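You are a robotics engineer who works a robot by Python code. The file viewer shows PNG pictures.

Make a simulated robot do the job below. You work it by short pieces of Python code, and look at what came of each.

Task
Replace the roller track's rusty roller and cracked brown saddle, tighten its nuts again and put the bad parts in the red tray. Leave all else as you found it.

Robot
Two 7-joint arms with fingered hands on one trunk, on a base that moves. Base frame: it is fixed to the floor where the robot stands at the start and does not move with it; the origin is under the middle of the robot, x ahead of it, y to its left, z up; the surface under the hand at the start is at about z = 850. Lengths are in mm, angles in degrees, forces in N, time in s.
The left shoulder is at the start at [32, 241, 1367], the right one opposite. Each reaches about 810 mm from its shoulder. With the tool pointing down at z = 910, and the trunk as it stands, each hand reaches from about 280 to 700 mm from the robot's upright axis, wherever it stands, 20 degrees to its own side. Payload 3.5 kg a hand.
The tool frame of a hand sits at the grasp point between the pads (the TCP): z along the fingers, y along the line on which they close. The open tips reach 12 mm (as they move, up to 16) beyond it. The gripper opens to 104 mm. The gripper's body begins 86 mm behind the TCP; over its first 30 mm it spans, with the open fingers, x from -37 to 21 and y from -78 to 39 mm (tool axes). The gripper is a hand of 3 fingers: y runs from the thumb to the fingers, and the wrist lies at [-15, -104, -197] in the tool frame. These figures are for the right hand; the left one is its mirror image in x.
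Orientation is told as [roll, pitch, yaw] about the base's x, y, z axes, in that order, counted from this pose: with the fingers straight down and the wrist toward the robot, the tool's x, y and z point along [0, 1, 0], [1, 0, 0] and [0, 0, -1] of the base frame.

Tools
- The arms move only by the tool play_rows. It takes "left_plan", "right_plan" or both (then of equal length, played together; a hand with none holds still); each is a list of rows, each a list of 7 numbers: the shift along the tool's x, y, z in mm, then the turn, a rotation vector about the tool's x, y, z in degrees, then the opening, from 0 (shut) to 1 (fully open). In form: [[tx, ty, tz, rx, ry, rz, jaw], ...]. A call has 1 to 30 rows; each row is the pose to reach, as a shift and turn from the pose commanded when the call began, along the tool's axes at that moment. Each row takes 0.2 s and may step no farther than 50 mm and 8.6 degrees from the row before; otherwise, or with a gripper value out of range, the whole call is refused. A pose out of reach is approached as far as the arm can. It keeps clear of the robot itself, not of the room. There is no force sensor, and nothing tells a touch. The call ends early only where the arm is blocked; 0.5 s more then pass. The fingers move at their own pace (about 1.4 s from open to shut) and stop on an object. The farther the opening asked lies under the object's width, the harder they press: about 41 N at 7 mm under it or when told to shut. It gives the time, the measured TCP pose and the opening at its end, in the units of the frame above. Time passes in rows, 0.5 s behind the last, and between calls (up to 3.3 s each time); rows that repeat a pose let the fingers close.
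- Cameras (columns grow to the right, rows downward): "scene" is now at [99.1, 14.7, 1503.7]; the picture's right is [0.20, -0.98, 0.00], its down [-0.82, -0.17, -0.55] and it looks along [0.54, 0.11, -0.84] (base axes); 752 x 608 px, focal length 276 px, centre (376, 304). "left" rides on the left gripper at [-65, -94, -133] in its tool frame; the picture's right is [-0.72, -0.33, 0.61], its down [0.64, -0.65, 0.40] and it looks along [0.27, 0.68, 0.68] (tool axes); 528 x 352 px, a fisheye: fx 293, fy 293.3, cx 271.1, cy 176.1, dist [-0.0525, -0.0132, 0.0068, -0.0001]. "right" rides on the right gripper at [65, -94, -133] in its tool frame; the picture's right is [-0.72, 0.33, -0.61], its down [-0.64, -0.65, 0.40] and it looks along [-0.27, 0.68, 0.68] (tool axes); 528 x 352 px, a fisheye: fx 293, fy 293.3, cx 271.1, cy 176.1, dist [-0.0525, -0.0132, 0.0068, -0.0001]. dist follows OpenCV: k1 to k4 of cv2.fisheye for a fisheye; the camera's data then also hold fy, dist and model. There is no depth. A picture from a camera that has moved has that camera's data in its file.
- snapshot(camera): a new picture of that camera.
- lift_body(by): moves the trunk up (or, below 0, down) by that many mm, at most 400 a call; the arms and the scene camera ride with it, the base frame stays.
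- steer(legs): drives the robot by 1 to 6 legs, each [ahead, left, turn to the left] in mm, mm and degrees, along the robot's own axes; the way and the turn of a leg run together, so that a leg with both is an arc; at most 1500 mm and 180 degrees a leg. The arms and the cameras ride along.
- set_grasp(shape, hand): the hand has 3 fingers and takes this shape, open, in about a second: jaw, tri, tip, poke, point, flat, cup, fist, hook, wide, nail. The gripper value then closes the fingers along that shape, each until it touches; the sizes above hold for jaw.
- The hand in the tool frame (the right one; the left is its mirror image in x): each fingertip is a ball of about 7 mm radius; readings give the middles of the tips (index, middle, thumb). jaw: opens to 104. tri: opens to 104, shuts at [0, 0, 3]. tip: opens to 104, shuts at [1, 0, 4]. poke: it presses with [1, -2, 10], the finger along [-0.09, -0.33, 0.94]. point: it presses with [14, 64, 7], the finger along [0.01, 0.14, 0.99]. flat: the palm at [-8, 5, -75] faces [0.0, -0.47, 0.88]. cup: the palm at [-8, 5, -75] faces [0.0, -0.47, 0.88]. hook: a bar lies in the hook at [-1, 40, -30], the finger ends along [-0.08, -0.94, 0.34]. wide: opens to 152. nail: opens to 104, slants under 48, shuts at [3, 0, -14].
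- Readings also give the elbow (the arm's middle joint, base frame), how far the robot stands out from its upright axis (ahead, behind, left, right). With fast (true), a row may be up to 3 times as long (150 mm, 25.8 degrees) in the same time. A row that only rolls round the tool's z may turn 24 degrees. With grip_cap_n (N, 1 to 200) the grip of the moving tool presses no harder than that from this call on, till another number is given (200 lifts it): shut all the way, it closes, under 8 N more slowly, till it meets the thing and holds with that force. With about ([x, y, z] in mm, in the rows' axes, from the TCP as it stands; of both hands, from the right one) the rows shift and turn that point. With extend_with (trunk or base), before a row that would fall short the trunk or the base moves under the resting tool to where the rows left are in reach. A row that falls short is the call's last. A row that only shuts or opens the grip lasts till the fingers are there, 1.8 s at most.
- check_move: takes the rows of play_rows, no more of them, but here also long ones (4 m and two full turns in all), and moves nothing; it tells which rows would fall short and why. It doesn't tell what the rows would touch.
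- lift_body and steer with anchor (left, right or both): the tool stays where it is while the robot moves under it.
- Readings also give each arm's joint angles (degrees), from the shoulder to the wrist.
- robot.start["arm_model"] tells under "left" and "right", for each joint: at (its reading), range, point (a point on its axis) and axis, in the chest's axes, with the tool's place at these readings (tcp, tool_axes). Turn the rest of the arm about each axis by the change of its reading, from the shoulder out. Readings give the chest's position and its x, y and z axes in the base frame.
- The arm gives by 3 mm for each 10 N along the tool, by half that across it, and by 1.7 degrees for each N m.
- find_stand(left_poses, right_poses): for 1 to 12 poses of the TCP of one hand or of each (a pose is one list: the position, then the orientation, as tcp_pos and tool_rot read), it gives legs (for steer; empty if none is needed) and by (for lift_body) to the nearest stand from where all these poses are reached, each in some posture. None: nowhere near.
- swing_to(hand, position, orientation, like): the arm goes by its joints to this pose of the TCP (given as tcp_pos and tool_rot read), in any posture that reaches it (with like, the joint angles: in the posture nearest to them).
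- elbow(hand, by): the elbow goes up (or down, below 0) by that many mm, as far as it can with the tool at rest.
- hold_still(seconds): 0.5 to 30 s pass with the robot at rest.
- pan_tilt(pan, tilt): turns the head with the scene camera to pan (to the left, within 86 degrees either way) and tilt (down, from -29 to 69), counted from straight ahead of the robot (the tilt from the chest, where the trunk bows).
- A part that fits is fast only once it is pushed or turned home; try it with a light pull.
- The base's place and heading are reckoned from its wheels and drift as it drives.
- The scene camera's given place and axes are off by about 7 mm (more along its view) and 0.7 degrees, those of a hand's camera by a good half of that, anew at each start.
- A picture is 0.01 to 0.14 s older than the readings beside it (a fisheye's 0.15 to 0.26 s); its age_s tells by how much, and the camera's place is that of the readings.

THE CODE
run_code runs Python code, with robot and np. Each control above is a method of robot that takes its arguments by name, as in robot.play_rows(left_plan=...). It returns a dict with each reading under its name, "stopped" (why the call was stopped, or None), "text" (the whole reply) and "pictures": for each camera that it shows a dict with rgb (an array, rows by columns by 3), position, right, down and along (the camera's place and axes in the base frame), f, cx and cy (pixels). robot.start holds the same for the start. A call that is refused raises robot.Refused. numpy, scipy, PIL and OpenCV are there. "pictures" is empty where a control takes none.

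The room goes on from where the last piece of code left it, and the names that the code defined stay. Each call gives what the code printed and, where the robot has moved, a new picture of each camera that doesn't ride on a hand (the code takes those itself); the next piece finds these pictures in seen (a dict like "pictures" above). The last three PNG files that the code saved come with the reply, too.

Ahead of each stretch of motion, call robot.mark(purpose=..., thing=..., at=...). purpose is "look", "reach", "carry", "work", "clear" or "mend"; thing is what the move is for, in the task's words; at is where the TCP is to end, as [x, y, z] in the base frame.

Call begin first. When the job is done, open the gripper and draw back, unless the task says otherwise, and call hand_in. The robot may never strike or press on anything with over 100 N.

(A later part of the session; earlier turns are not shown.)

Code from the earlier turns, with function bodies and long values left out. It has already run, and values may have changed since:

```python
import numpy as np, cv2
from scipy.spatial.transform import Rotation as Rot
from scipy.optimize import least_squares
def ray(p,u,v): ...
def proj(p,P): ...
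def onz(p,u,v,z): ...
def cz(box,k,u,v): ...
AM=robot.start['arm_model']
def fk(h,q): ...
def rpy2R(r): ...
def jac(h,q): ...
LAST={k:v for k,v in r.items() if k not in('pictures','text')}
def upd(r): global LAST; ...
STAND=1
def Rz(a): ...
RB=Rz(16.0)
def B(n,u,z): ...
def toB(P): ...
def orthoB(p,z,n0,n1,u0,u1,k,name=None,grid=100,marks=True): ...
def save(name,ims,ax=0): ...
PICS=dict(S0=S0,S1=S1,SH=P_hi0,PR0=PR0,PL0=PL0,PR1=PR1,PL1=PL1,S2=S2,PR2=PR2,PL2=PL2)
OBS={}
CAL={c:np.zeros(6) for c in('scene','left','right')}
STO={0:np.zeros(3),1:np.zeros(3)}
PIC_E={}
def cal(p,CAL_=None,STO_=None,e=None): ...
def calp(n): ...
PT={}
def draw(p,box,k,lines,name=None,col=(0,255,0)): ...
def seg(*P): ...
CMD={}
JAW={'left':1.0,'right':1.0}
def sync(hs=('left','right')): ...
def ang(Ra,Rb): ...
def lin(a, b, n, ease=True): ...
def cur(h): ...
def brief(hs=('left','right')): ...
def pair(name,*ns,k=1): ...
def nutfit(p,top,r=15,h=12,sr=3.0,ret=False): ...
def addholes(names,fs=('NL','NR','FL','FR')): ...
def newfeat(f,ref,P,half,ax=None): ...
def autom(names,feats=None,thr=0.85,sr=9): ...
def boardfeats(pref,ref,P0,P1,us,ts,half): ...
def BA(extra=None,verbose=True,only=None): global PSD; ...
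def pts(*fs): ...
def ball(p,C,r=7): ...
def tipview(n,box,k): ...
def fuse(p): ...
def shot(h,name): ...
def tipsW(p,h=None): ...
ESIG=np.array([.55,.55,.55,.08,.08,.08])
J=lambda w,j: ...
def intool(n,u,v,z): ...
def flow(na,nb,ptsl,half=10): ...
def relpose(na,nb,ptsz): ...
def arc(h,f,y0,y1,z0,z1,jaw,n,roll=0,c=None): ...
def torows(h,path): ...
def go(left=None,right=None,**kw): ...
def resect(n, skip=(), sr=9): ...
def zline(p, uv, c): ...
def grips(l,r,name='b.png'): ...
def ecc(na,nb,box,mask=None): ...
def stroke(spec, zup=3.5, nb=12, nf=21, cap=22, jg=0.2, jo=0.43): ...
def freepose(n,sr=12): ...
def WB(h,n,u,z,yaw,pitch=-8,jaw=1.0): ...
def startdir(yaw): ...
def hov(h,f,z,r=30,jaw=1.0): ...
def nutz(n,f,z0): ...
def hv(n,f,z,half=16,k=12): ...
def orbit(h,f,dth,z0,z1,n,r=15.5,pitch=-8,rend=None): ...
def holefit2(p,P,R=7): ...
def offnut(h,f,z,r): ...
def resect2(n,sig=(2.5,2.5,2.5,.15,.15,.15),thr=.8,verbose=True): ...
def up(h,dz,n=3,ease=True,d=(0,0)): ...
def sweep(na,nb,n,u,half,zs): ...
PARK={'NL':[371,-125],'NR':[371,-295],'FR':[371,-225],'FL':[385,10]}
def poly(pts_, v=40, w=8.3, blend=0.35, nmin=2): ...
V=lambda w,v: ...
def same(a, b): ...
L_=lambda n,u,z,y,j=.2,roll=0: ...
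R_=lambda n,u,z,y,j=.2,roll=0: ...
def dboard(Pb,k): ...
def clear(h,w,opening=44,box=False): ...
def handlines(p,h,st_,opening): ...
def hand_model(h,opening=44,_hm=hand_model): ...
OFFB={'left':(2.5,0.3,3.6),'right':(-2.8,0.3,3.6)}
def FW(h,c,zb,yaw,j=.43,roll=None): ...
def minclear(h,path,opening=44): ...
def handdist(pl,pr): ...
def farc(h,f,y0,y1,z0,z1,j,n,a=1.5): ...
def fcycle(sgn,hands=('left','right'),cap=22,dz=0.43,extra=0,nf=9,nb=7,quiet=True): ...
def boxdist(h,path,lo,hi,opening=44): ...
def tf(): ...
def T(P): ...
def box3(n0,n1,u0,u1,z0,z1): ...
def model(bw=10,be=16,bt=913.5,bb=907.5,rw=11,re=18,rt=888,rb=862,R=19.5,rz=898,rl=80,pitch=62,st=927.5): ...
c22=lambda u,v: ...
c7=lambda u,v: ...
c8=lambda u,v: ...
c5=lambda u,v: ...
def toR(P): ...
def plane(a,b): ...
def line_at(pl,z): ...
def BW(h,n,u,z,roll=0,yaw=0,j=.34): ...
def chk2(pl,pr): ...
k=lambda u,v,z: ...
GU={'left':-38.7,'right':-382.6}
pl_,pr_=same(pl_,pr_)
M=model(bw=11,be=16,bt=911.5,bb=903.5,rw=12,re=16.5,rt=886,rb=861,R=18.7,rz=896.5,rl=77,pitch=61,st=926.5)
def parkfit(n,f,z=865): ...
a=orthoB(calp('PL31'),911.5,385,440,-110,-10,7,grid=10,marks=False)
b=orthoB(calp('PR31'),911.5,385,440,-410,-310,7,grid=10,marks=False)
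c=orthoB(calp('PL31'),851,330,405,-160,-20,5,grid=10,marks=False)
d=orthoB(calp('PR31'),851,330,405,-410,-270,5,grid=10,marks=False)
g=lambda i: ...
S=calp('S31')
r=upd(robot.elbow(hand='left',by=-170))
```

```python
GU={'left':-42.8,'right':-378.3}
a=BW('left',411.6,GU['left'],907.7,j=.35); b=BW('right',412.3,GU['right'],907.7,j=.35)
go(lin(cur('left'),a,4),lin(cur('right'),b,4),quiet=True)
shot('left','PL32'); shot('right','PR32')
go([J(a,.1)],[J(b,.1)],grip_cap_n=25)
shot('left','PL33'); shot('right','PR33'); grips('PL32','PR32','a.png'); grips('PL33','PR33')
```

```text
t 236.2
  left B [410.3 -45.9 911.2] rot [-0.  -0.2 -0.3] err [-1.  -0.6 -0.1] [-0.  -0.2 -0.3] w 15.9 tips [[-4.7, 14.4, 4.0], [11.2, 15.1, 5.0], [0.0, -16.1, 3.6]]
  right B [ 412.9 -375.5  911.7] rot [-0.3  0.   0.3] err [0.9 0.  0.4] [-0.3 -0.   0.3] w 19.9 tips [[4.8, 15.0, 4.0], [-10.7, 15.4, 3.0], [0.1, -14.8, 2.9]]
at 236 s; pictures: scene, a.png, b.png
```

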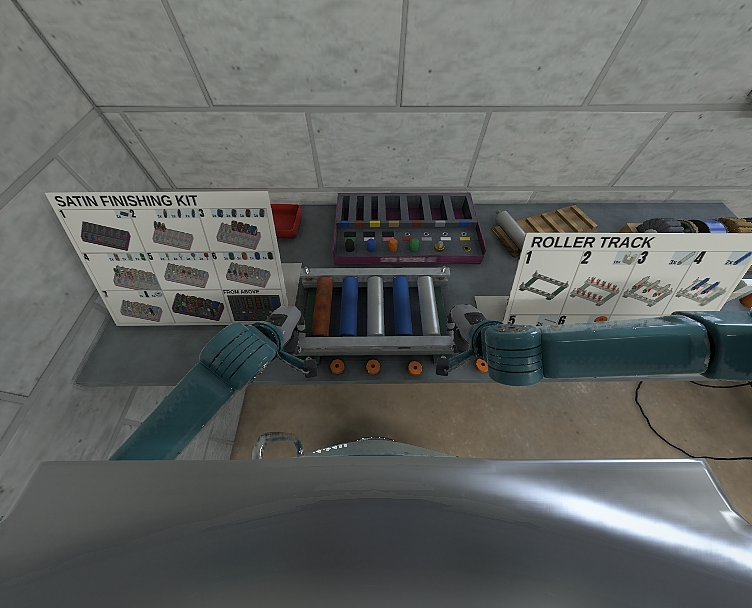

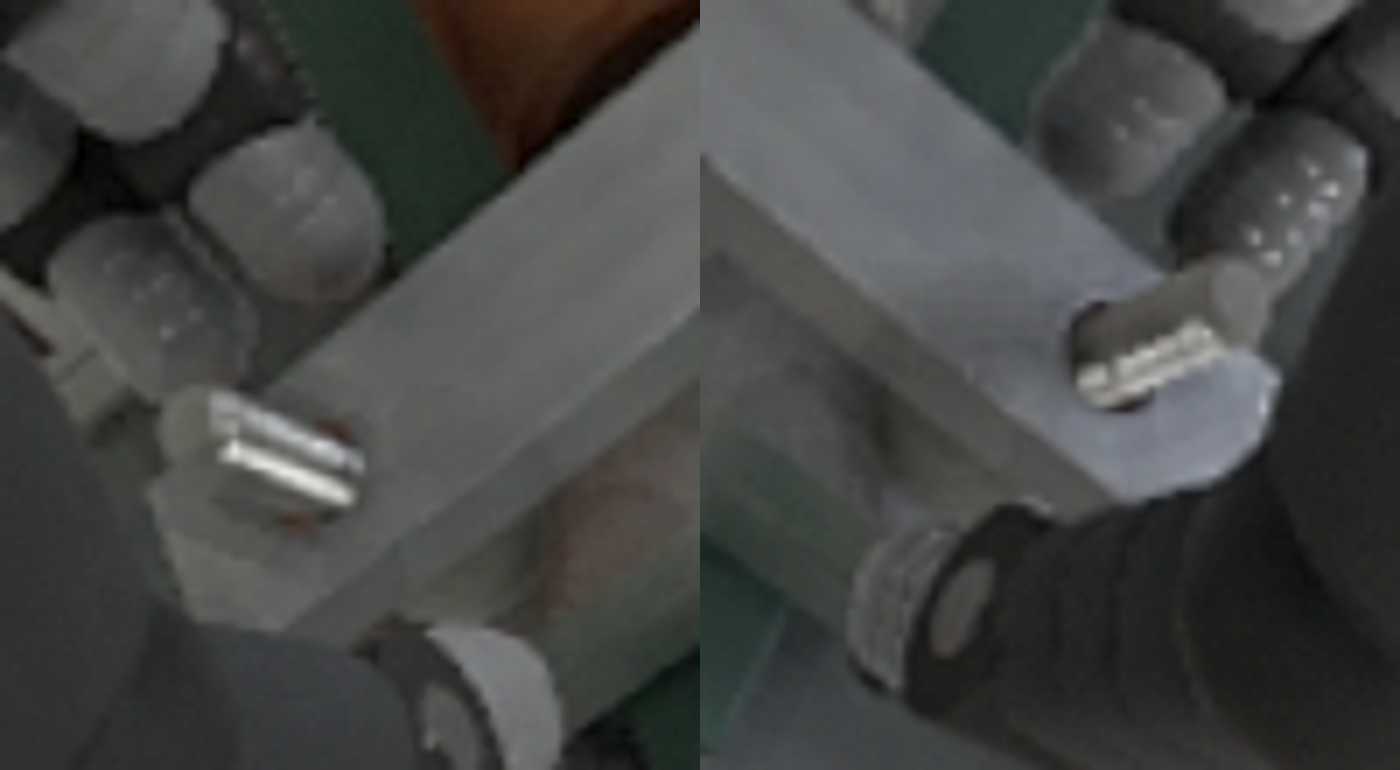

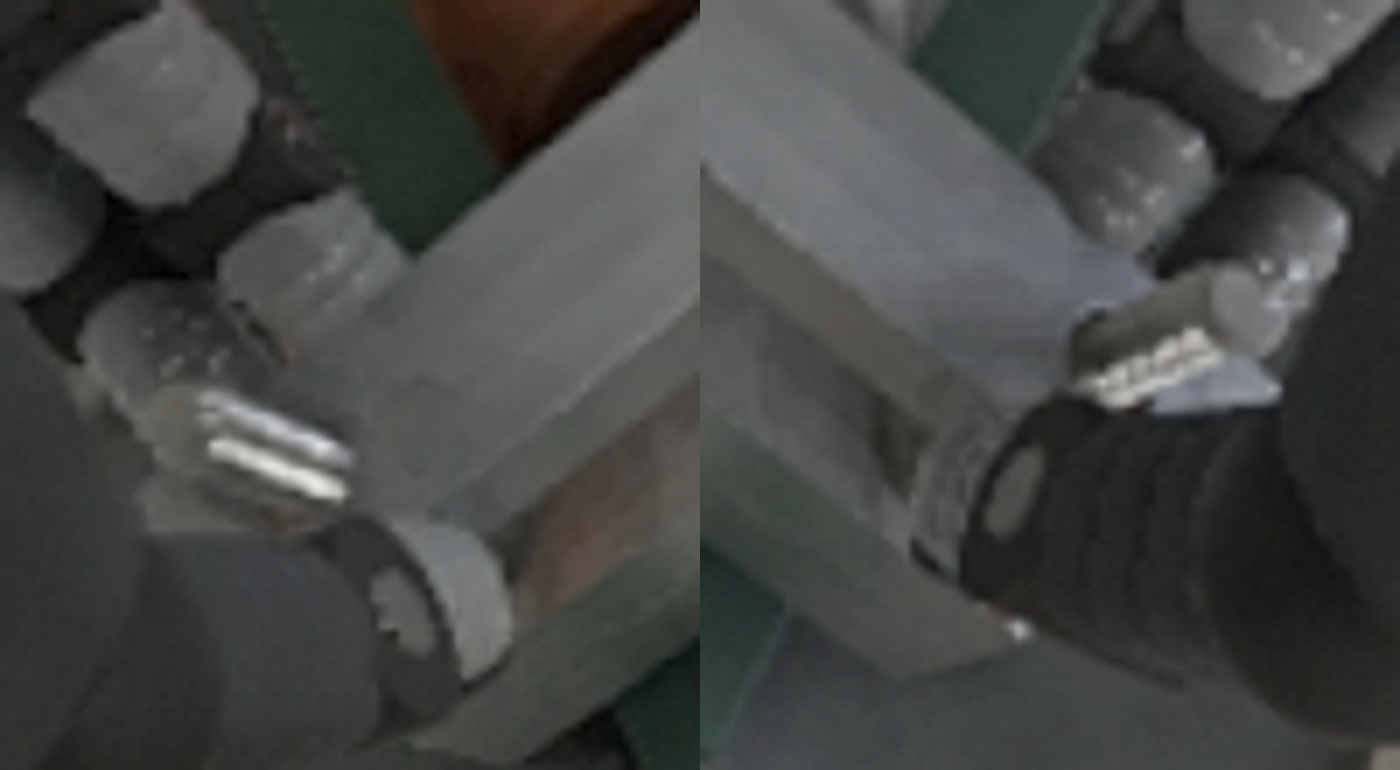

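```python
robot.mark(purpose='carry',thing='near hold-down bar',at=BW('right',440,0,858)[0].round().tolist())
go(up('left',42,6),up('right',42,6))
shot('left','PL34'); shot('right','PR34'); shot('scene','S34'); pair('a.png','PL34','PR34',k=1.5); grips('PL34','PR34')
```

```text
t 237.9
  left B [410.9 -45.5 953.9] rot [-0.  -0.2 -0.3] err [-0.4 -0.2  0.6] [-0.  -0.2 -0.3] w 15.6 tips [[-4.7, 14.4, 4.0], [11.2, 15.1, 5.0], [0.0, -16.1, 3.6]]
  right B [ 411.3 -376.4  953.3] rot [-0.3  0.   0.3] err [-0.7 -0.9 -0. ] [-0.3 -0.   0.3] w 19.7 tips [[4.8, 15.0, 4.0], [-10.7, 15.4, 3.0], [0.1, -14.8, 2.9]]
at 238 s; pictures: scene, a.png, b.png
```

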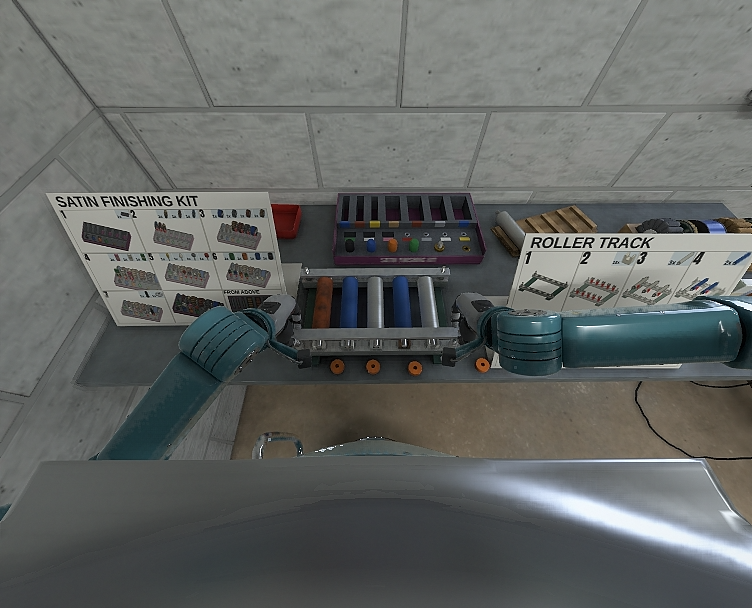

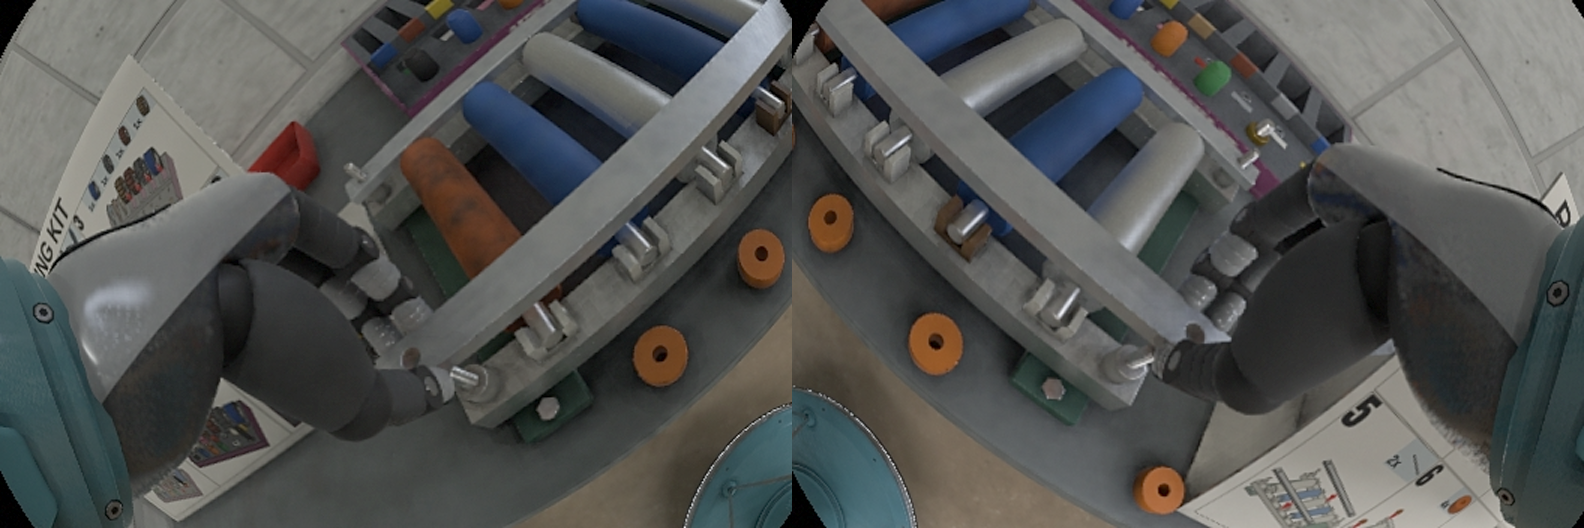

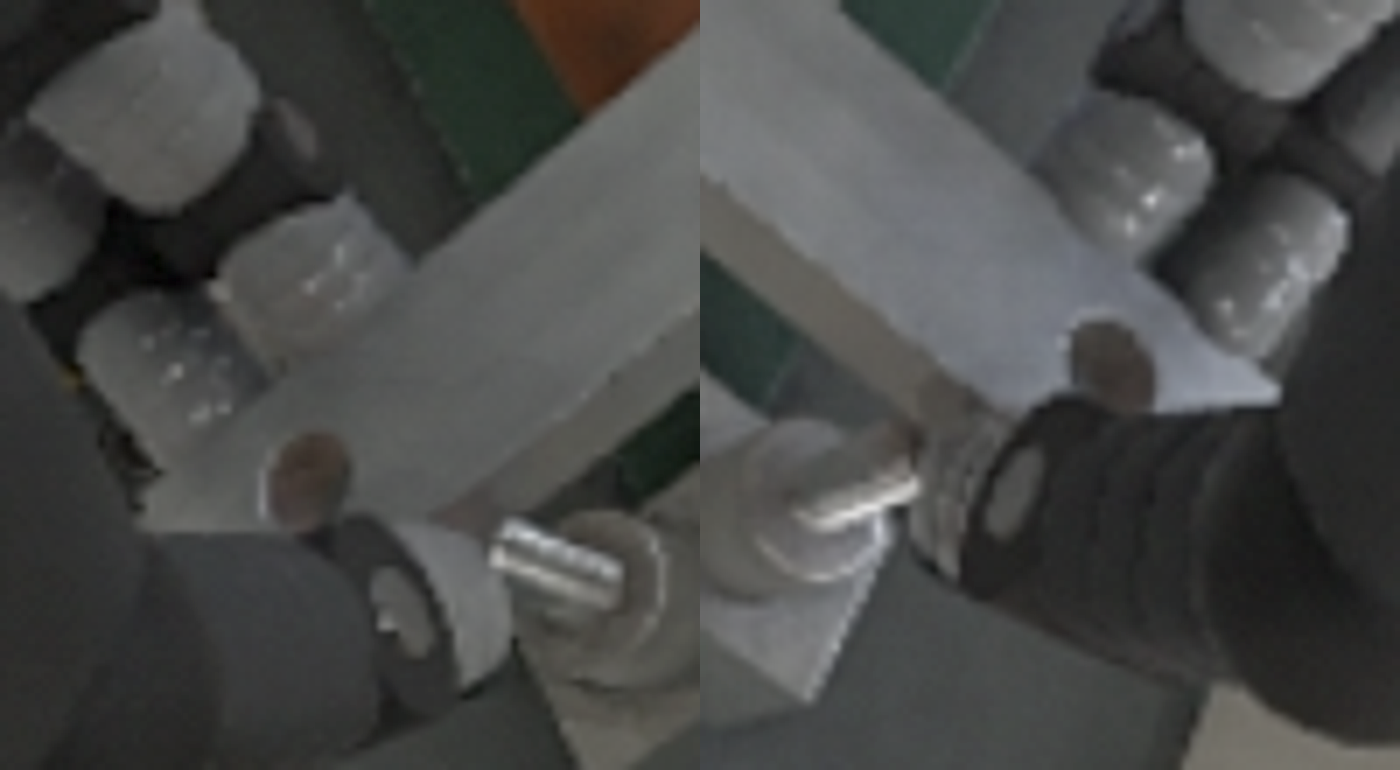

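```python
def o2w(p,R=None,so=None):
    so=STO.get(STAND,np.zeros(3)) if so is None else so; Q=Rz(so[2]); o=np.array([500.,0,0]); q=Q@(np.asarray(p,float)-o)+o+[so[0],so[1],0]
    return q if R is None else (q,Q@R)
def w2o(p,R=None,so=None):
    so=STO.get(STAND,np.zeros(3)) if so is None else so; Q=Rz(so[2]); o=np.array([500.,0,0]); q=Q.T@(np.asarray(p,float)-o-[so[0],so[1],0])+o
    return q if R is None else (q,Q.T@R)
def meas(h): return o2w(np.array(LAST[h+'_tcp_pos'],float),rpy2R(LAST[h+'_tool_rot']))
_cal0=cal
def cal(p,CAL_=None,STO_=None,e=None):
    q=_cal0(p,CAL_,STO_,e)
    if 'tool' in p and CAL_ is None: q['tool']=o2w(*p['tool'],so=STO.get(p['stand'],np.zeros(3)))
    return q
def basepose():
    x,y,h=LAST['robot x, y, heading']; p=toB(o2w([x,y,0])); return round(p[0],1),round(p[1],1),round(h+STO.get(STAND,np.zeros(3))[2]-16,2)
def elbows(): return {h:toB(o2w(LAST[h+'_elbow'])).round().tolist() for h in ('left','right')}
def drive(targets):
    global STAND
    x0,y0,h0=LAST['robot x, y, heading']; so=STO[STAND]; C0={h:w2o(*CMD[h]) for h in CMD}; legs=[]; x,y,hd=x0,y0,h0
    for n,u,th in targets:
        X=w2o(B(n,u,0)); H=th+16-so[2]; t=np.radians(H-hd); a=np.radians(hd)+t/2
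        d=np.array([[np.cos(a),np.sin(a)],[-np.sin(a),np.cos(a)]])@np.array([X[0]-x,X[1]-y])/np.sinc(t/2/np.pi); legs.append([float(d[0]),float(d[1]),float(H-hd)]); x,y,hd=X[0],X[1],H
    r=upd(robot.steer(legs=legs)); x1,y1,h1=LAST['robot x, y, heading']; STAND=max(STO)+1; STO[STAND]=so.copy(); Q=Rz(h1-h0)
    for h in CMD: CMD[h]=o2w(Q@(C0[h][0]-[x0,y0,0])+[x1,y1,0],Q@C0[h][1])
    print('legs',np.round(legs,1).tolist(),'stopped',r['stopped'],'base',basepose(),'t',r['clock']); brief(); return r
def register(names,sr=12,thr=.85,prior=(8,8,.7)):
    so0=STO[STAND].copy(); C0={h:w2o(*CMD[h]) for h in CMD}
    for rep in range(2):
        for k in [k for k in OBS if k[0] in names]: del OBS[k]
        for n in names: PIC_E.pop(n,None)
        autom(names,sr=sr if rep==0 else 6,thr=thr)
        ob={n:[(f,o[0]) for (m,f),o in OBS.items() if m==n and f in PT] for n in names}; ob={n:v for n,v in ob.items() if v}
        def f(x):
            S_={STAND:x[:3]}; r=[(x[:3]-so0)/prior]
            for i,(n,v) in enumerate(ob.items()):
                e=x[3+6*i:9+6*i]; r+=[((proj(_cal0(PICS[n],CAL,S_,e),np.array([PT[a] for a,_ in v]))-np.array([b for _,b in v]))/.3).ravel(),e/(ESIG*(.7 if PICS[n]['cam']=='scene' else 1))]
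            return np.concatenate(r)
        s=least_squares(f,np.r_[STO[STAND],np.zeros(6*len(ob))],loss='soft_l1',f_scale=1.5); STO[STAND]=s.x[:3]
    for i,n in enumerate(ob): PIC_E[n]=s.x[3+6*i:9+6*i]
    for h in CMD: CMD[h]=o2w(*C0[h])
    sd=np.sqrt(np.diag(np.linalg.inv(s.jac.T@s.jac)))[:3]
    print('stand',STAND,so0.round(2),'->',STO[STAND].round(2),'sd',sd.round(2),{n:len(v) for n,v in ob.items()},'med res',np.median(np.abs(s.fun)).round(2),'base',basepose())
for n in ('PL34','PR34'): resect2(n,sig=(.7,.7,.7,.08,.08,.08))
resect('S34')
r=drive([(60,-85,-0.3)])
shot('left','PL35'); shot('right','PR35'); shot('scene','S35'); register(['S35','PL35','PR35']); brief(); print(elbows())
```

```text
PL34 ['bL', 'lb02'] cam shift B [-0.2  0.3 -0.9] [-0.04  0.04 -0.01] res 0.14
PR34 ['kg', 'bR'] cam shift B [-0.2 -0.1 -0.1] [-0.03  0.01  0.03] res 0.11
S34 ['ky', 'kw', 'kg', 'kp', 'lb01', 'lb02', 'lb12', 'rb01', 'rb02', 'rb11', 'rb12', 'rb21', 'rb22'] [-0.02  0.03 -0.02  0.01  0.    0.01] res 0.17
legs [[-0.9, 121.7, 0.0]] stopped None base (np.float64(63.4), np.float64(-84.7), np.float64(-0.3)) t 239.6
  left B [409.6  76.8 953.4] rot [ 0.1 -0.2 -0.3] err [-4.8  0.   0.1] [ 0.1 -0.2 -0.3] w 15.6 tips [[-4.7, 14.4, 4.0], [11.2, 15.1, 5.0], [0.0, -16.1, 3.6]]
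  right B [ 411.6 -253.7  953.2] rot [-0.3  0.   0.3] err [-3.5 -0.2 -0.1] [-0.3 -0.   0.3] w 19.7 tips [[4.8, 15.0, 4.0], [-10.7, 15.4, 3.0], [0.1, -14.8, 2.9]]
stand 2 [0. 0. 0.] -> [-0.18  0.42  0.01] sd [0.41 0.46 0.06] {'S35': 12, 'PL35': 3, 'PR35': 2} med res 0.17 base (np.float64(63.4), np.float64(-84.3), np.float64(-0.29))
  left B [409.5  77.2 953.4] rot [ 0.1 -0.2 -0.3] err [-4.8  0.   0.1] [ 0.1 -0.2 -0.3] w 15.6 tips [[-4.7, 14.4, 4.0], [11.2, 15.1, 5.0], [0.0, -16.1, 3.6]]
  right B [ 411.6 -253.2  953.2] rot [-0.3 -0.   0.3] err [-3.5 -0.2 -0.1] [-0.3 -0.   0.3] w 19.7 tips [[4.8, 15.0, 4.0], [-10.7, 15.4, 3.0], [0.1, -14.8, 2.9]]
{'left': [119.0, 269.0, 1044.0], 'right': [279.0, -538.0, 1214.0]}
at 240 s; pictures: scene
```

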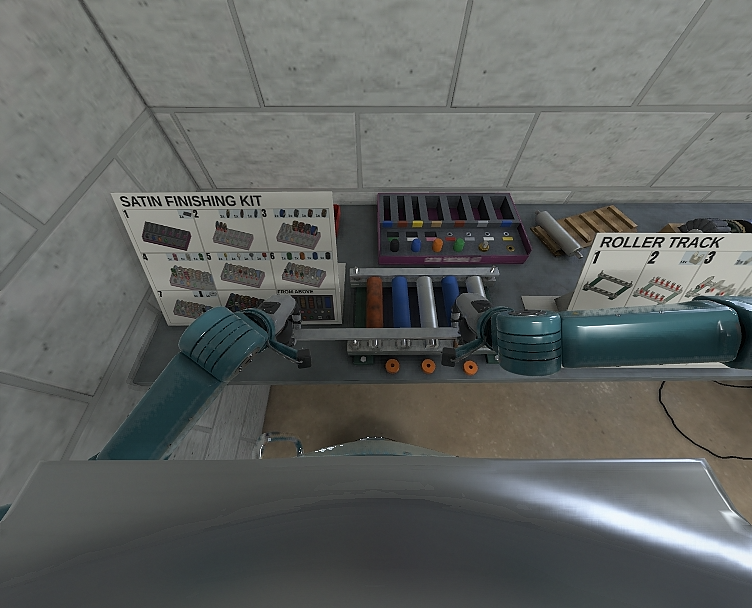

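```python
def resync(names):
    E=[];A=[]
    for n in names:
        p=cal(PICS[n]); h=p['cam']
        if h=='scene': continue
        E.append(p['tool'][0]-CMD[h][0]); A.append(np.degrees(Rot.from_matrix(p['tool'][1]@CMD[h][1].T).as_rotvec()[2]))
    a=np.mean(A); m=np.mean([CMD[h][0] for h in CMD],axis=0); Q=Rz(a)
    e=np.mean(E,axis=0)
    for h in CMD: CMD[h]=(Q@(CMD[h][0]-m)+m+e,Q@CMD[h][1])
    print('resync',toB(e).round(1),round(a,2),'left over',[toB(x-e).round(1).tolist() for x in E])
resync(['PL35','PR35'])
def both(ds,v=40):
    # move both hands by the same bench-frame offsets (dn,du,dz[,speed]) from where they are
    out=[]
    for h in ('left','right'):
        c=cur(h); out.append(poly([c]+[(c[0]+RB@np.array(d[:3],float),c[1],c[2],d[3] if len(d)>3 else v) for d in ds]))
    return out
def gp(h): return toB(CMD[h][0]+CMD[h][1]@OFFB[h])
print(gp('left'),gp('right'))
g0=gp('right'); d=np.array([440,1,0])-g0*[1,1,0]
pl_,pr_=both([(d[0],d[1],0),(d[0],d[1],875-g0[2]),(d[0],d[1],859-g0[2],8)])
print(len(pl_),minclear('left',pl_,24),minclear('right',pr_,24),boxdist('right',pr_,(400,-397,850),(424,-26,887),34)[-6:],boxdist('right',pr_,(404,-50,850),(420,-34,927),34)[-12:])
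r=robot.check_move(left_plan=torows('left',pl_),right_plan=torows('right',pr_)); print(r['text'].split('\n')[0])
```

```text
resync [-3.8  0.1 -0.3] -0.03 left over [[0.1, 0.3, -0.4], [-0.1, -0.3, 0.4]]
[410.94176867  79.80084279 949.39515487] [ 411.53803361 -255.69935761  949.39515487]
12 (11, (13.3, [12.0, 32.0, -18.0])) (11, (12.8, [7.0, 32.0, -18.0])) [54.3 37.4 20.8 20.8 19.8 19.8] [174.4 140.8 103.4  67.2  31.3  14.   23.1  28.8  28.   27.3  26.9  26.9]
every row is in reach
at 240 s; pictures: scene
```

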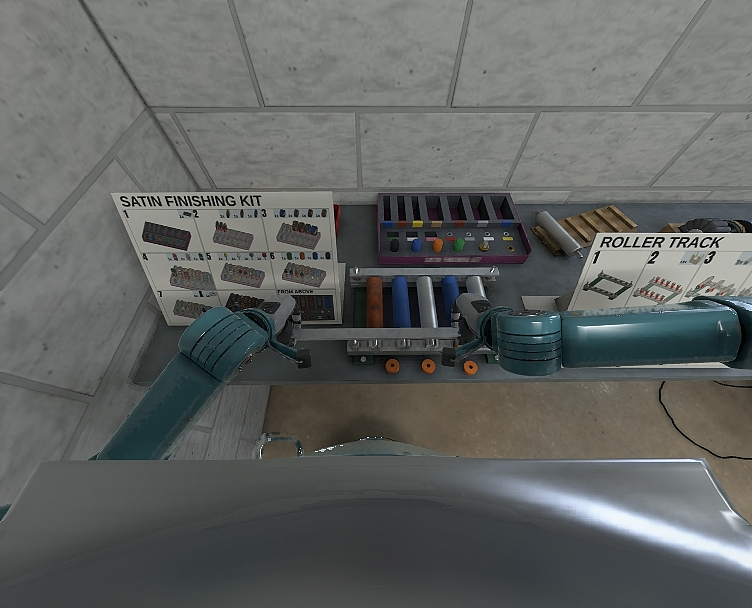

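```python
d=np.array([430,5,0])-g0*[1,1,0]
pl_,pr_=both([(d[0],d[1],0),(d[0],d[1],875-g0[2]),(d[0],d[1],858.5-g0[2],8)])
go(pl_,pr_); print(elbows())
shot('left','PL36'); shot('right','PR36'); pair('a.png','PL36','PR36',k=1.5)
```

```text
STOPPED stopped in row 8 (left hand): the arm was blocked; the commanded pose is now the measured one
clock: 242.3
left_tcp_pos: [336.2, 378.4, 953.7]
left_tool_rot: [-0.2, -0.2, 15.6]
left_width: 15.7
left_shape: jaw
left_fingertips: [[-4.7, 14.4, 4.0], [11.2, 15.1, 5.0], [0.0, -16.1, 3.6]]
left_joint angles: [-17.4, 48.5, 4.5, 126.8, 31.6, -64.0, 26.8]
left_elbow: [-51.8, 387.1, 1128.5]
right_tcp_pos: [422.9, 64.4, 952.1]
right_tool_rot: [-0.6, 0.0, 16.2]
right_width: 6.5
right_shape: jaw
right_fingertips: [[6.2, 6.4, 2.7], [-11.2, 4.6, 1.1], [0.2, 1.2, -2.1]]
right_joint angles: [60.1, 9.5, -95.7, 109.6, 19.4, -98.0, 97.9]
right_elbow: [436.7, -237.3, 1160.8]
left joints allow a turn about the tool's z of: [220.0, -100.0]
right joints allow a turn about the tool's z of: [80.0, -80.0]
trunk travel left (down, up): [-422.0, 332.0]
robot x, y, heading: [84.1, -63.5, 15.7]
stands out: [418.0, 240.0, 544.0, 319.0]
chest position: [100.6, -59.3, 1327.3]
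chest axes: [[0.961, 0.2716, -0.051], [-0.272, 0.9623, 0.0001], [0.0491, 0.0138, 0.9987]]
head pan, tilt: [0.1, 57.9]
stopped in row 8 (left hand): the arm was blocked; the commanded pose is now the measured one
  left B [427.3 271.5 953.7] rot [-0.2 -0.2 -0.4] err [ 16.7 194.2   0.7] [-0.2  -0.2  -0.37] w 15.7 tips [[-4.7, 14.4, 4.0], [11.2, 15.1, 5.0], [0.0, -16.1, 3.6]]
  right B [424.2 -54.2 952.1] rot [-0.6  0.   0.2] err [ 13.  198.7  -0.9] [-0.6  -0.    0.23] w 6.5 tips [[6.2, 6.4, 2.7], [-11.2, 4.6, 1.1], [0.2, 1.2, -2.1]]
Traceback (most recent call last):
  File "code80", line 4, in <module>
    go(pl_,pr_); print(elbows())
    ~~^^^^^^^^^
  File "code30", line 17, in go
    return play(left,right,**kw)
  File "code16", line 36, in play
    print('STOPPED',r['stopped']); print(r['text']); brief(P.keys()); raise RuntimeError('stopped')
                                                                      ^^^^^^^^^^^^^^^^^^^^^^^^^^^^^
RuntimeError: stopped
at 242 s; pictures: scene
```

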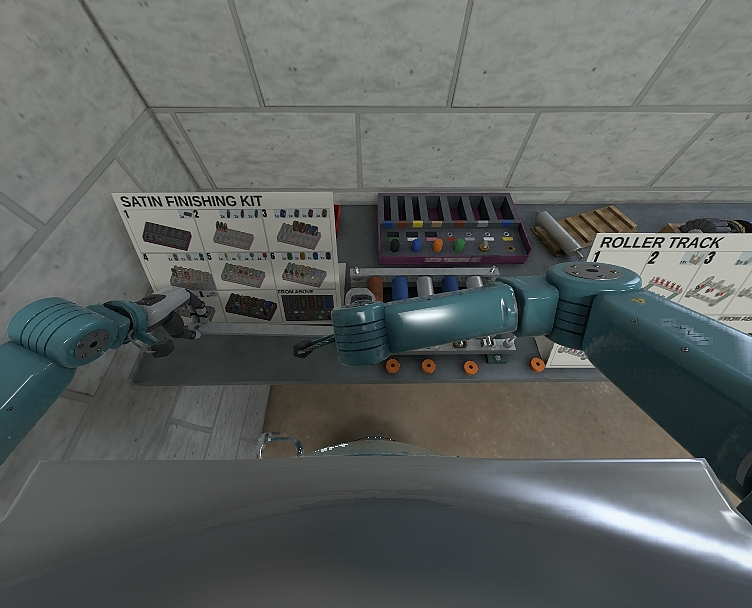

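```python
sync()
shot('left','PL36'); shot('right','PR36'); shot('scene','S36'); pair('a.png','PL36','PR36',k=1.5)
draw(PICS['S36'],(110,260,420,400),4,[],'b.png'); print(elbows())
```

```text
{'left': [57.0, 387.0, 1128.0], 'right': [354.0, -348.0, 1161.0]}
at 242 s; pictures: a.png, b.png
```

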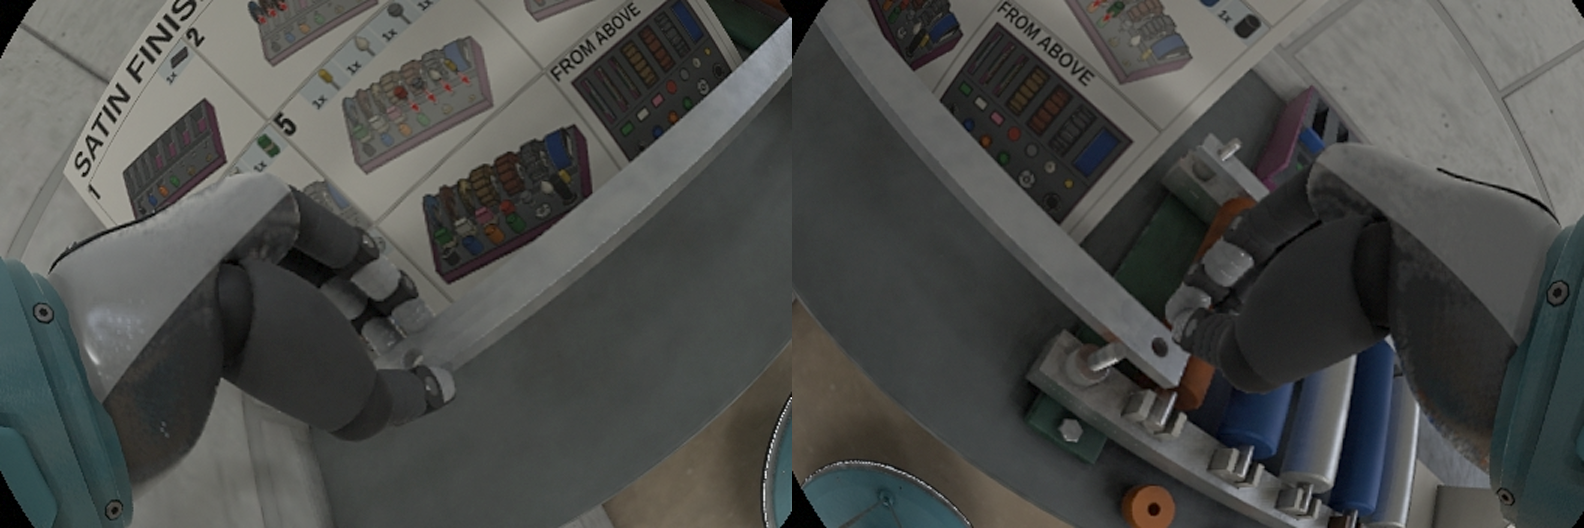

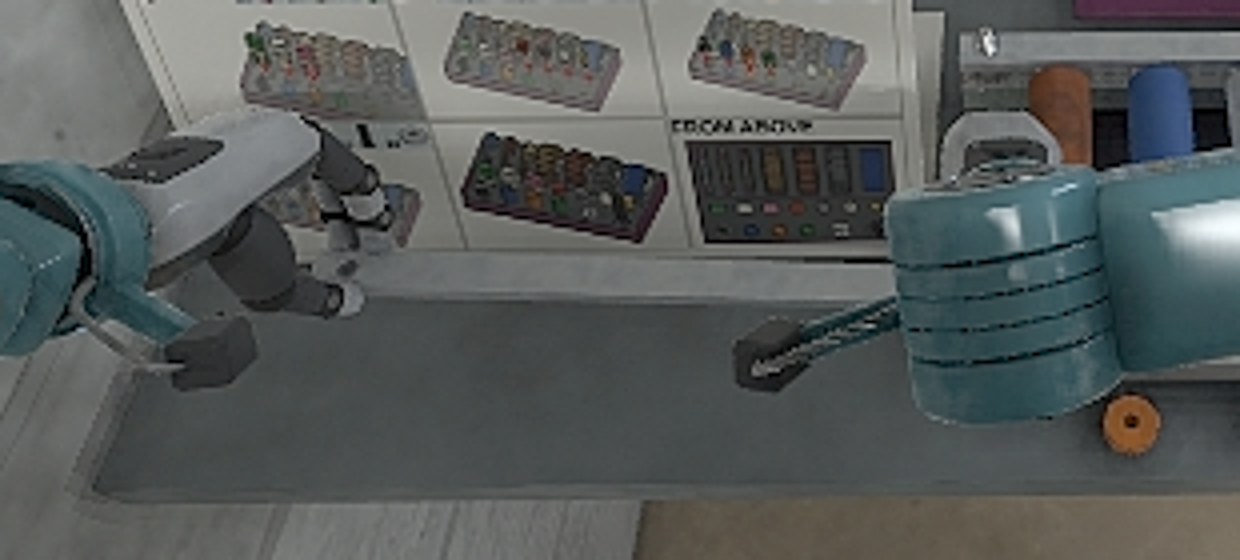

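```python
r=upd(robot.hold_still(seconds=0.5)); brief()
shot('left','PL37'); shot('right','PR37'); shot('scene','S37'); resect2('PR37',sig=(.7,.7,.7,.08,.08,.08)); resect2('PL37',sig=(.7,.7,.7,.08,.08,.08))
save('a.png',[draw(PICS[n],(160,170,310,290),5,[]) for n in ('PR36','PR37')],1)
save('b.png',[draw(PICS[n],(220,170,370,290),5,[]) for n in ('PL35','PL37')],1)
pair('c.png','PL37','PR37',k=1.5)
```

```text
left B [427.4 273.3 953.8] rot [-0.1 -0.2 -0.4] err [0.1 1.7 0.1] [ 0.1 -0.   0. ] w 15.7 tips [[-4.7, 14.4, 4.0], [11.2, 15.1, 5.0], [0.0, -16.1, 3.6]]
  right B [424.1 -54.1 952. ] rot [-0.7  0.   0.2] err [-0.1  0.1 -0.1] [-0.1 -0.  -0. ] w 8.0 tips [[5.9, 11.2, 3.9], [-11.8, 12.1, 3.8], [-0.5, -13.0, 3.3]]
PR37 ['bL'] cam shift B [ 0.3 -0.   0.1] [ 0.01  0.01 -0.  ] res 0.04
PL37 no landmarks
at 243 s; pictures: scene, a.png, b.png, c.png
```

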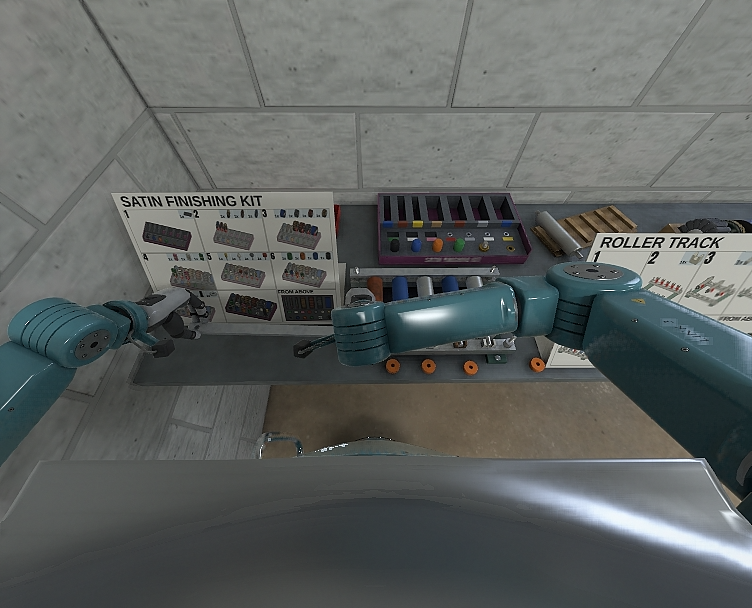

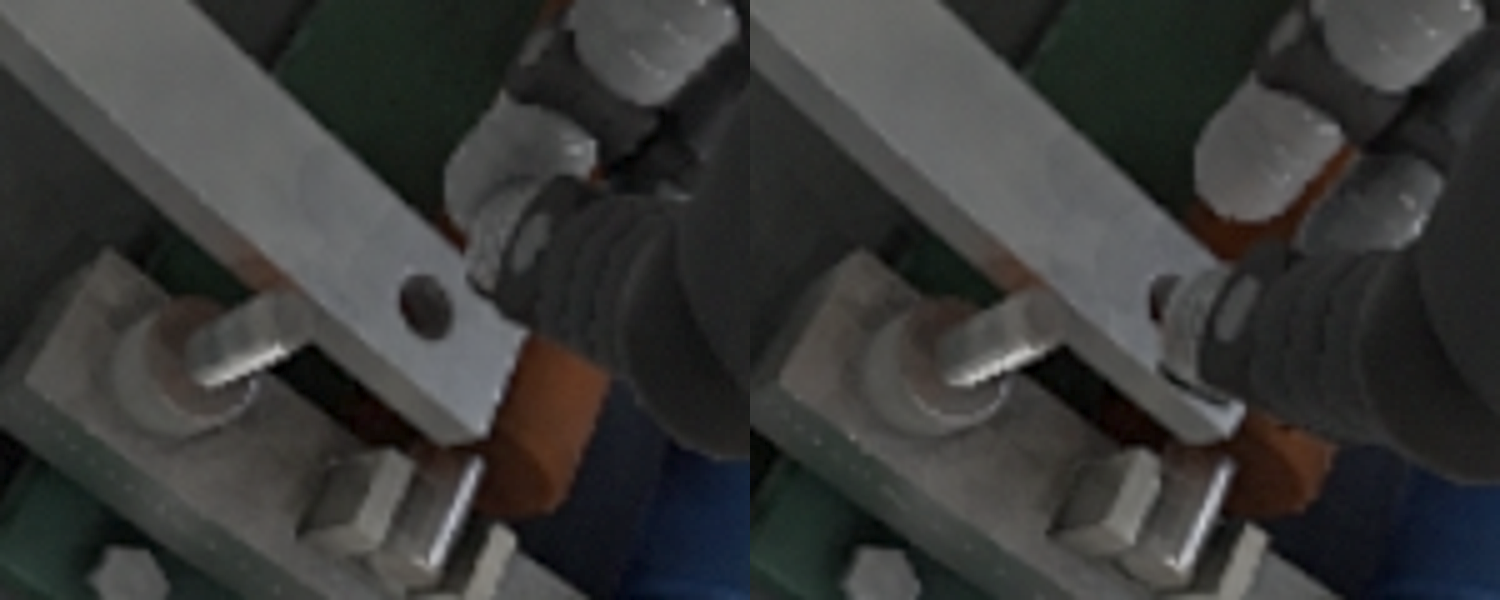

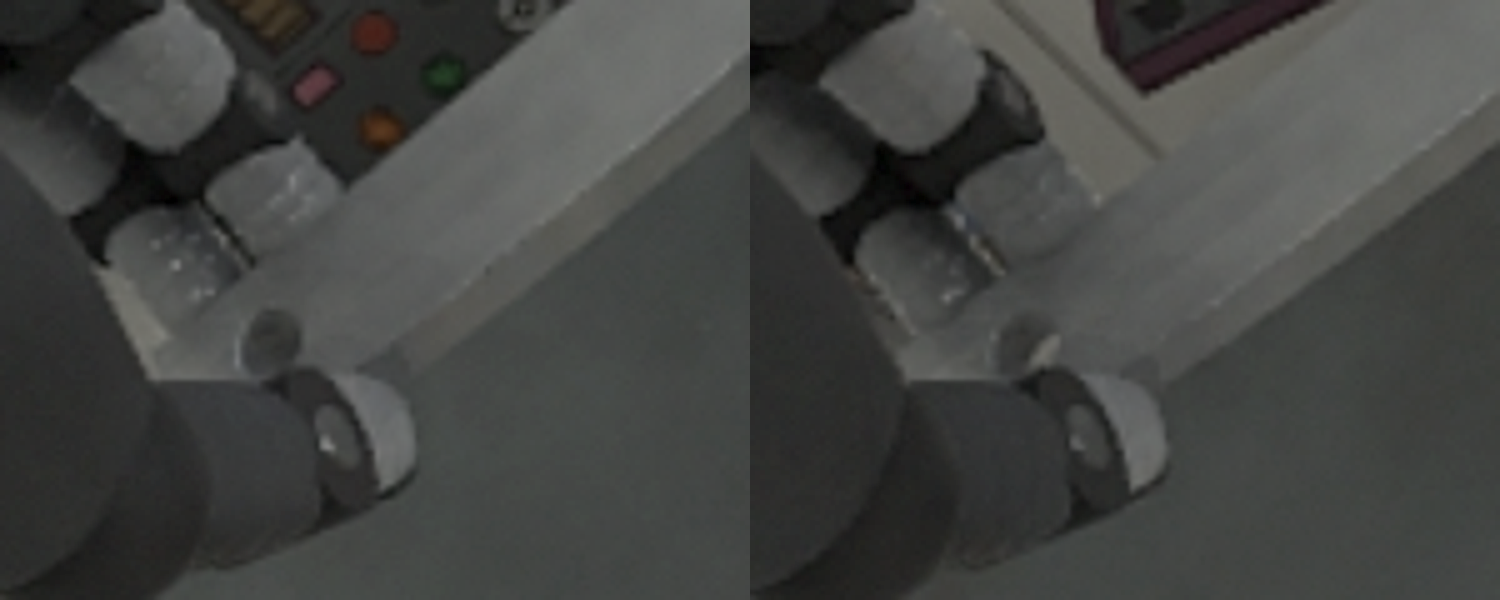

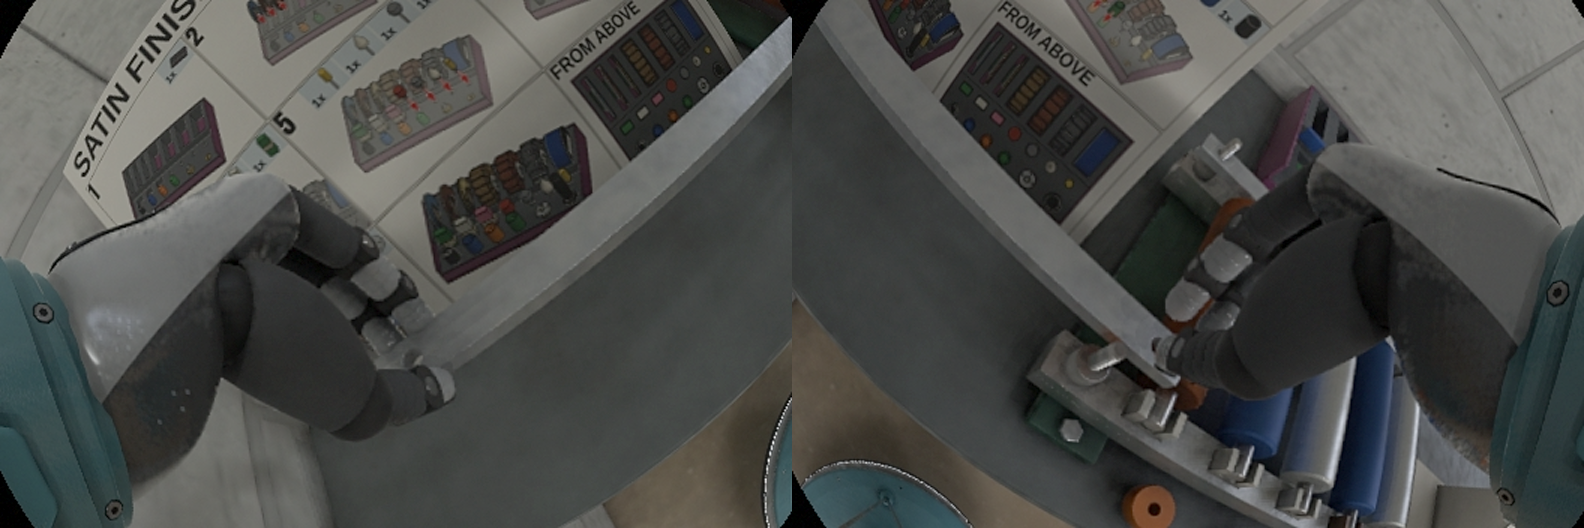

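```python
p=calp('PR37'); d=ray(p,*cz((160,170),5,427,307)); Lh=B(427.6,276.3,954)
for z in (912,916,920,924,928):
    X=onz(p,*cz((160,170),5,427,307),z); print(z,toB(X).round(1),np.linalg.norm(X-Lh).round(1))
def chest_now():
    C=np.array(LAST['chest axes']).T; U,_,Vt=np.linalg.svd(C); c,C=o2w(LAST['chest position'],U@Vt); return C,c
def simulate(h,path,q0=None,Cc=None,Wt=None,start=None):
    C,c=chest_now() if Cc is None else Cc; q=np.array(LAST[h+'_joint angles'] if q0 is None else q0,float); out=[]
    rg=np.array(AM[h]['range']); Wt=np.ones(7) if Wt is None else np.array(Wt,float)
    p0,R0_,_,_=fk(h,q); prev=(C@p0+c,C@R0_,0)
    for w in path:
        n=max(1,int(np.ceil(max(np.linalg.norm(w[0]-prev[0])/15,ang(w[1],prev[1])/4))))
        for s in lin(prev,(w[0],w[1],0),n,False):
            pt=C.T@(s[0]-c); Rt=C.T@s[1]
            for it in range(6):
                p_,R_,pts_,Jm=jac(h,q); e=np.r_[pt-p_,Rot.from_matrix(Rt@R_.T).as_rotvec()*200]
                if np.linalg.norm(e)<.2: break
                free=Wt.copy()
                for k in range(3):
                    dq=np.degrees(free*(Jm.T@np.linalg.solve((Jm*free)@Jm.T+9*np.eye(6),e))); bad=((q<=rg[:,0]+.5)&(dq<0))|((q>=rg[:,1]-.5)&(dq>0))
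                    if not bad.any(): break
                    free[bad]=0
                q=np.clip(q+dq,rg[:,0],rg[:,1])
        p_,R_,pts_,_=fk(h,q); out.append((q.copy(),(pts_@C.T+c)@RB,np.linalg.norm(np.r_[pt-p_,Rot.from_matrix(Rt@R_.T).as_rotvec()*200]))); prev=(w[0],w[1],0)
    return out
o=simulate('left',[cur('left')],q0=[0.8,26.0,-31.2,134.3,-2.0,-88.4,39.7]); print(o[-1][0].round(1),o[-1][1][3].round(),LAST['left_joint angles'],elbows())
o=simulate('right',[cur('right')],q0=[63.3,50.9,-102.3,134.0,13.7,-80.8,95.2]); print(o[-1][0].round(1),o[-1][1][3].round(),LAST['right_joint angles'])
```

```text
912 [436.4 -64.3 912. ] 343.3
916 [433.8 -62.6 916. ] 341.1
920 [431.2 -60.9 920. ] 339.0
924 [428.6 -59.2 924. ] 336.9
928 [426.  -57.6 928. ] 334.9
[-17.9  53.5   2.1 126.9  31.5 -61.4  31.7] [  66.  400. 1149.] [-17.5, 48.5, 4.4, 126.7, 31.4, -64.0, 26.8] {'left': [57.0, 387.0, 1128.0], 'right': [354.0, -348.0, 1161.0]}
[ 61.3   9.  -96.8 109.6  20.4 -97.7  99.2] [ 355. -345. 1165.] [60.1, 9.5, -95.7, 109.6, 19.4, -98.0, 97.9]
at 243 s; pictures: none, as the robot has not moved
```

```python
WALL_U=455; WALL_N=932
def arm_spheres(pts_):
    sh,el,wr=pts_[1],pts_[3],pts_[5]; P=[];R=[]
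    for t in np.linspace(.15,1,7): P.append(sh+(el-sh)*t); R.append(52 if t<.99 else 66)
    for t in np.linspace(.15,1,10): P.append(el+(wr-el)*t); R.append(46 if t<.45 else 39)
    return np.array(P),np.array(R,float)
def armclear(h,path,verbose=True,**kw):
    o=simulate(h,path,**kw); best={}
    for i,(q,pts_,err) in enumerate(o):
        P,R=arm_spheres(pts_)
        for nm,d in (('wallL',WALL_U-P[:,1]),('wallB',WALL_N-P[:,0]),('boardL',dboard(P,'L')),('boardR',dboard(P,'R')),('bench',np.hypot(np.maximum(0,345-P[:,0]),np.maximum(0,P[:,2]-930)))):
            m=(d-R).min()
            if nm not in best or m<best[nm][0]: best[nm]=(round(float(m)),i)
    if verbose: print(' arm',h,{k:v for k,v in best.items() if v[0]<120},'ik err %.1f'%max(x[2] for x in o),'end elbow',o[-1][1][3].round(),'q',o[-1][0].round())
    return min(v[0] for v in best.values()),o
JAW['right']=.08
robot.mark(purpose='mend',thing='near hold-down bar: regrip its right end',at=BW('right',428.5,-22,923.3)[0].round().tolist())
t=BW('right',428.5,-22,923.3,roll=5,j=.35)
pr_=poly([cur('right'),BW('right',428.5,-22,948,roll=5,j=.35),V(t,12)])
print(len(pr_),boxdist('right',pr_,(408,-46,850),(416,-38,927),36)); armclear('right',pr_)
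go(right=[J(cur('right'),.35)]+[J(w,.35) for w in pr_])
shot('right','PR38'); grips(None,'PR38')
```

```text
5 [14.3 16.  12.4 10.5 10.5]
 arm right {} ik err 0.2 end elbow [ 343. -330. 1146.] q [ 57.   6. -96. 103.  16. -90. 101.]
t 245.1
  right B [429.5 -21.5 925.7] rot [ 4.8  0.1 -0.2] err [ 1.3 -2.  -1.4] [-0.2   0.1  -0.19] w 35.2 tips [[6.5, 26.5, 4.5], [-11.5, 25.1, 3.9], [-0.6, -25.9, 3.5]]
at 245 s; pictures: scene, b.png
```

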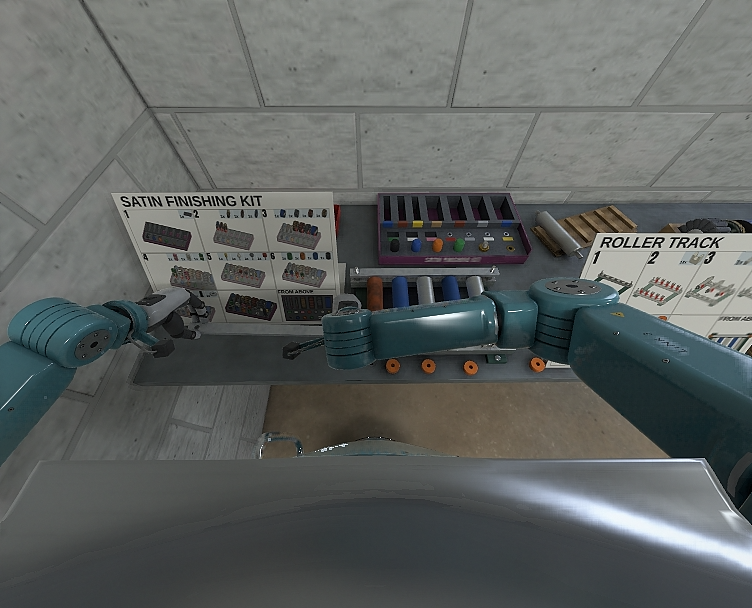

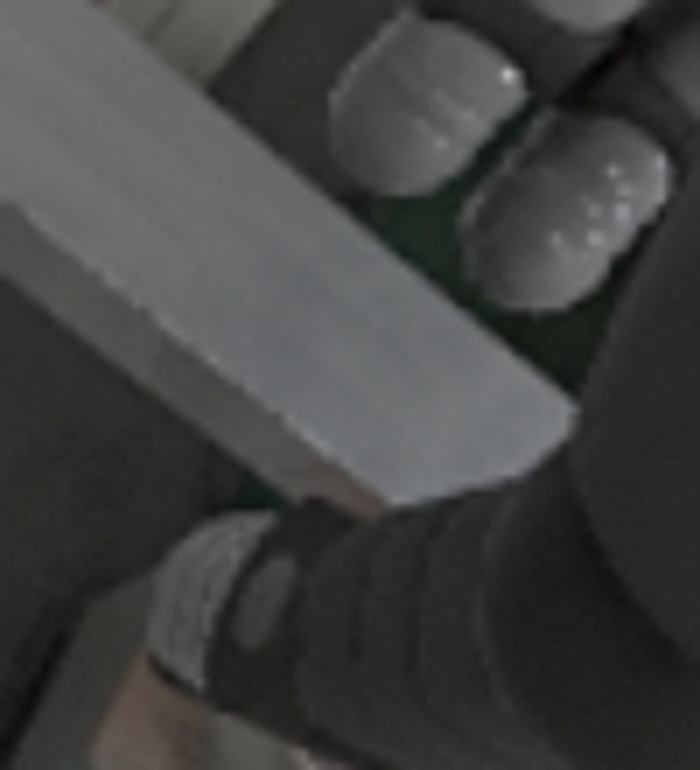

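```python
resect2('PR38',sig=(1,1,1,.1,.1,.1),thr=.75); shot('left','PL38'); shot('scene','S38'); resect('S38')
def barlines(A,Bq,w=11,th=8):
    A=np.array(A,float);Bq=np.array(Bq,float); e=(Bq-A)/np.linalg.norm(Bq-A); s=np.cross(e,[0,0,1.]); s/=np.linalg.norm(s); t=np.cross(s,e); t*=np.sign(t[2]); a=A-16.5*e; b=Bq+16.5*e
    return [seg(a+s*w,b+s*w,b-s*w,a-s*w,a+s*w),seg(a+s*w-t*th,b+s*w-t*th),seg(a-s*w-t*th,b-s*w-t*th)]
for i,(R_h,col) in enumerate((((428.6,-59.2,924),(0,255,0)),((431.5,-61,919.5),(255,0,255)))):
    if i==0: LL=[]
    LL+=[(l,col) for l in barlines((427.6,275.3,954),R_h)]
draw(calp('PR38'),(0,0,330,330),4,LL,'a.png'); draw(calp('PL38'),(240,0,528,290),4,LL,'b.png'); draw(calp('S38'),(230,300,340,350),12,LL,'c.png')
```

```text
PR38 ['bL'] cam shift B [ 0.5  1.1 -0.3] [ 0.03 -0.03  0.02] res 0.06
S38 ['kw', 'kg', 'kp', 'kw2', 'ring', 'lb01', 'lb02', 'lb12', 'rb02', 'rb11', 'rb12', 'rb21'] [ 0.3  -0.09  0.09  0.01  0.06  0.02] res 0.17
at 245 s; pictures: a.png, b.png, c.png
```

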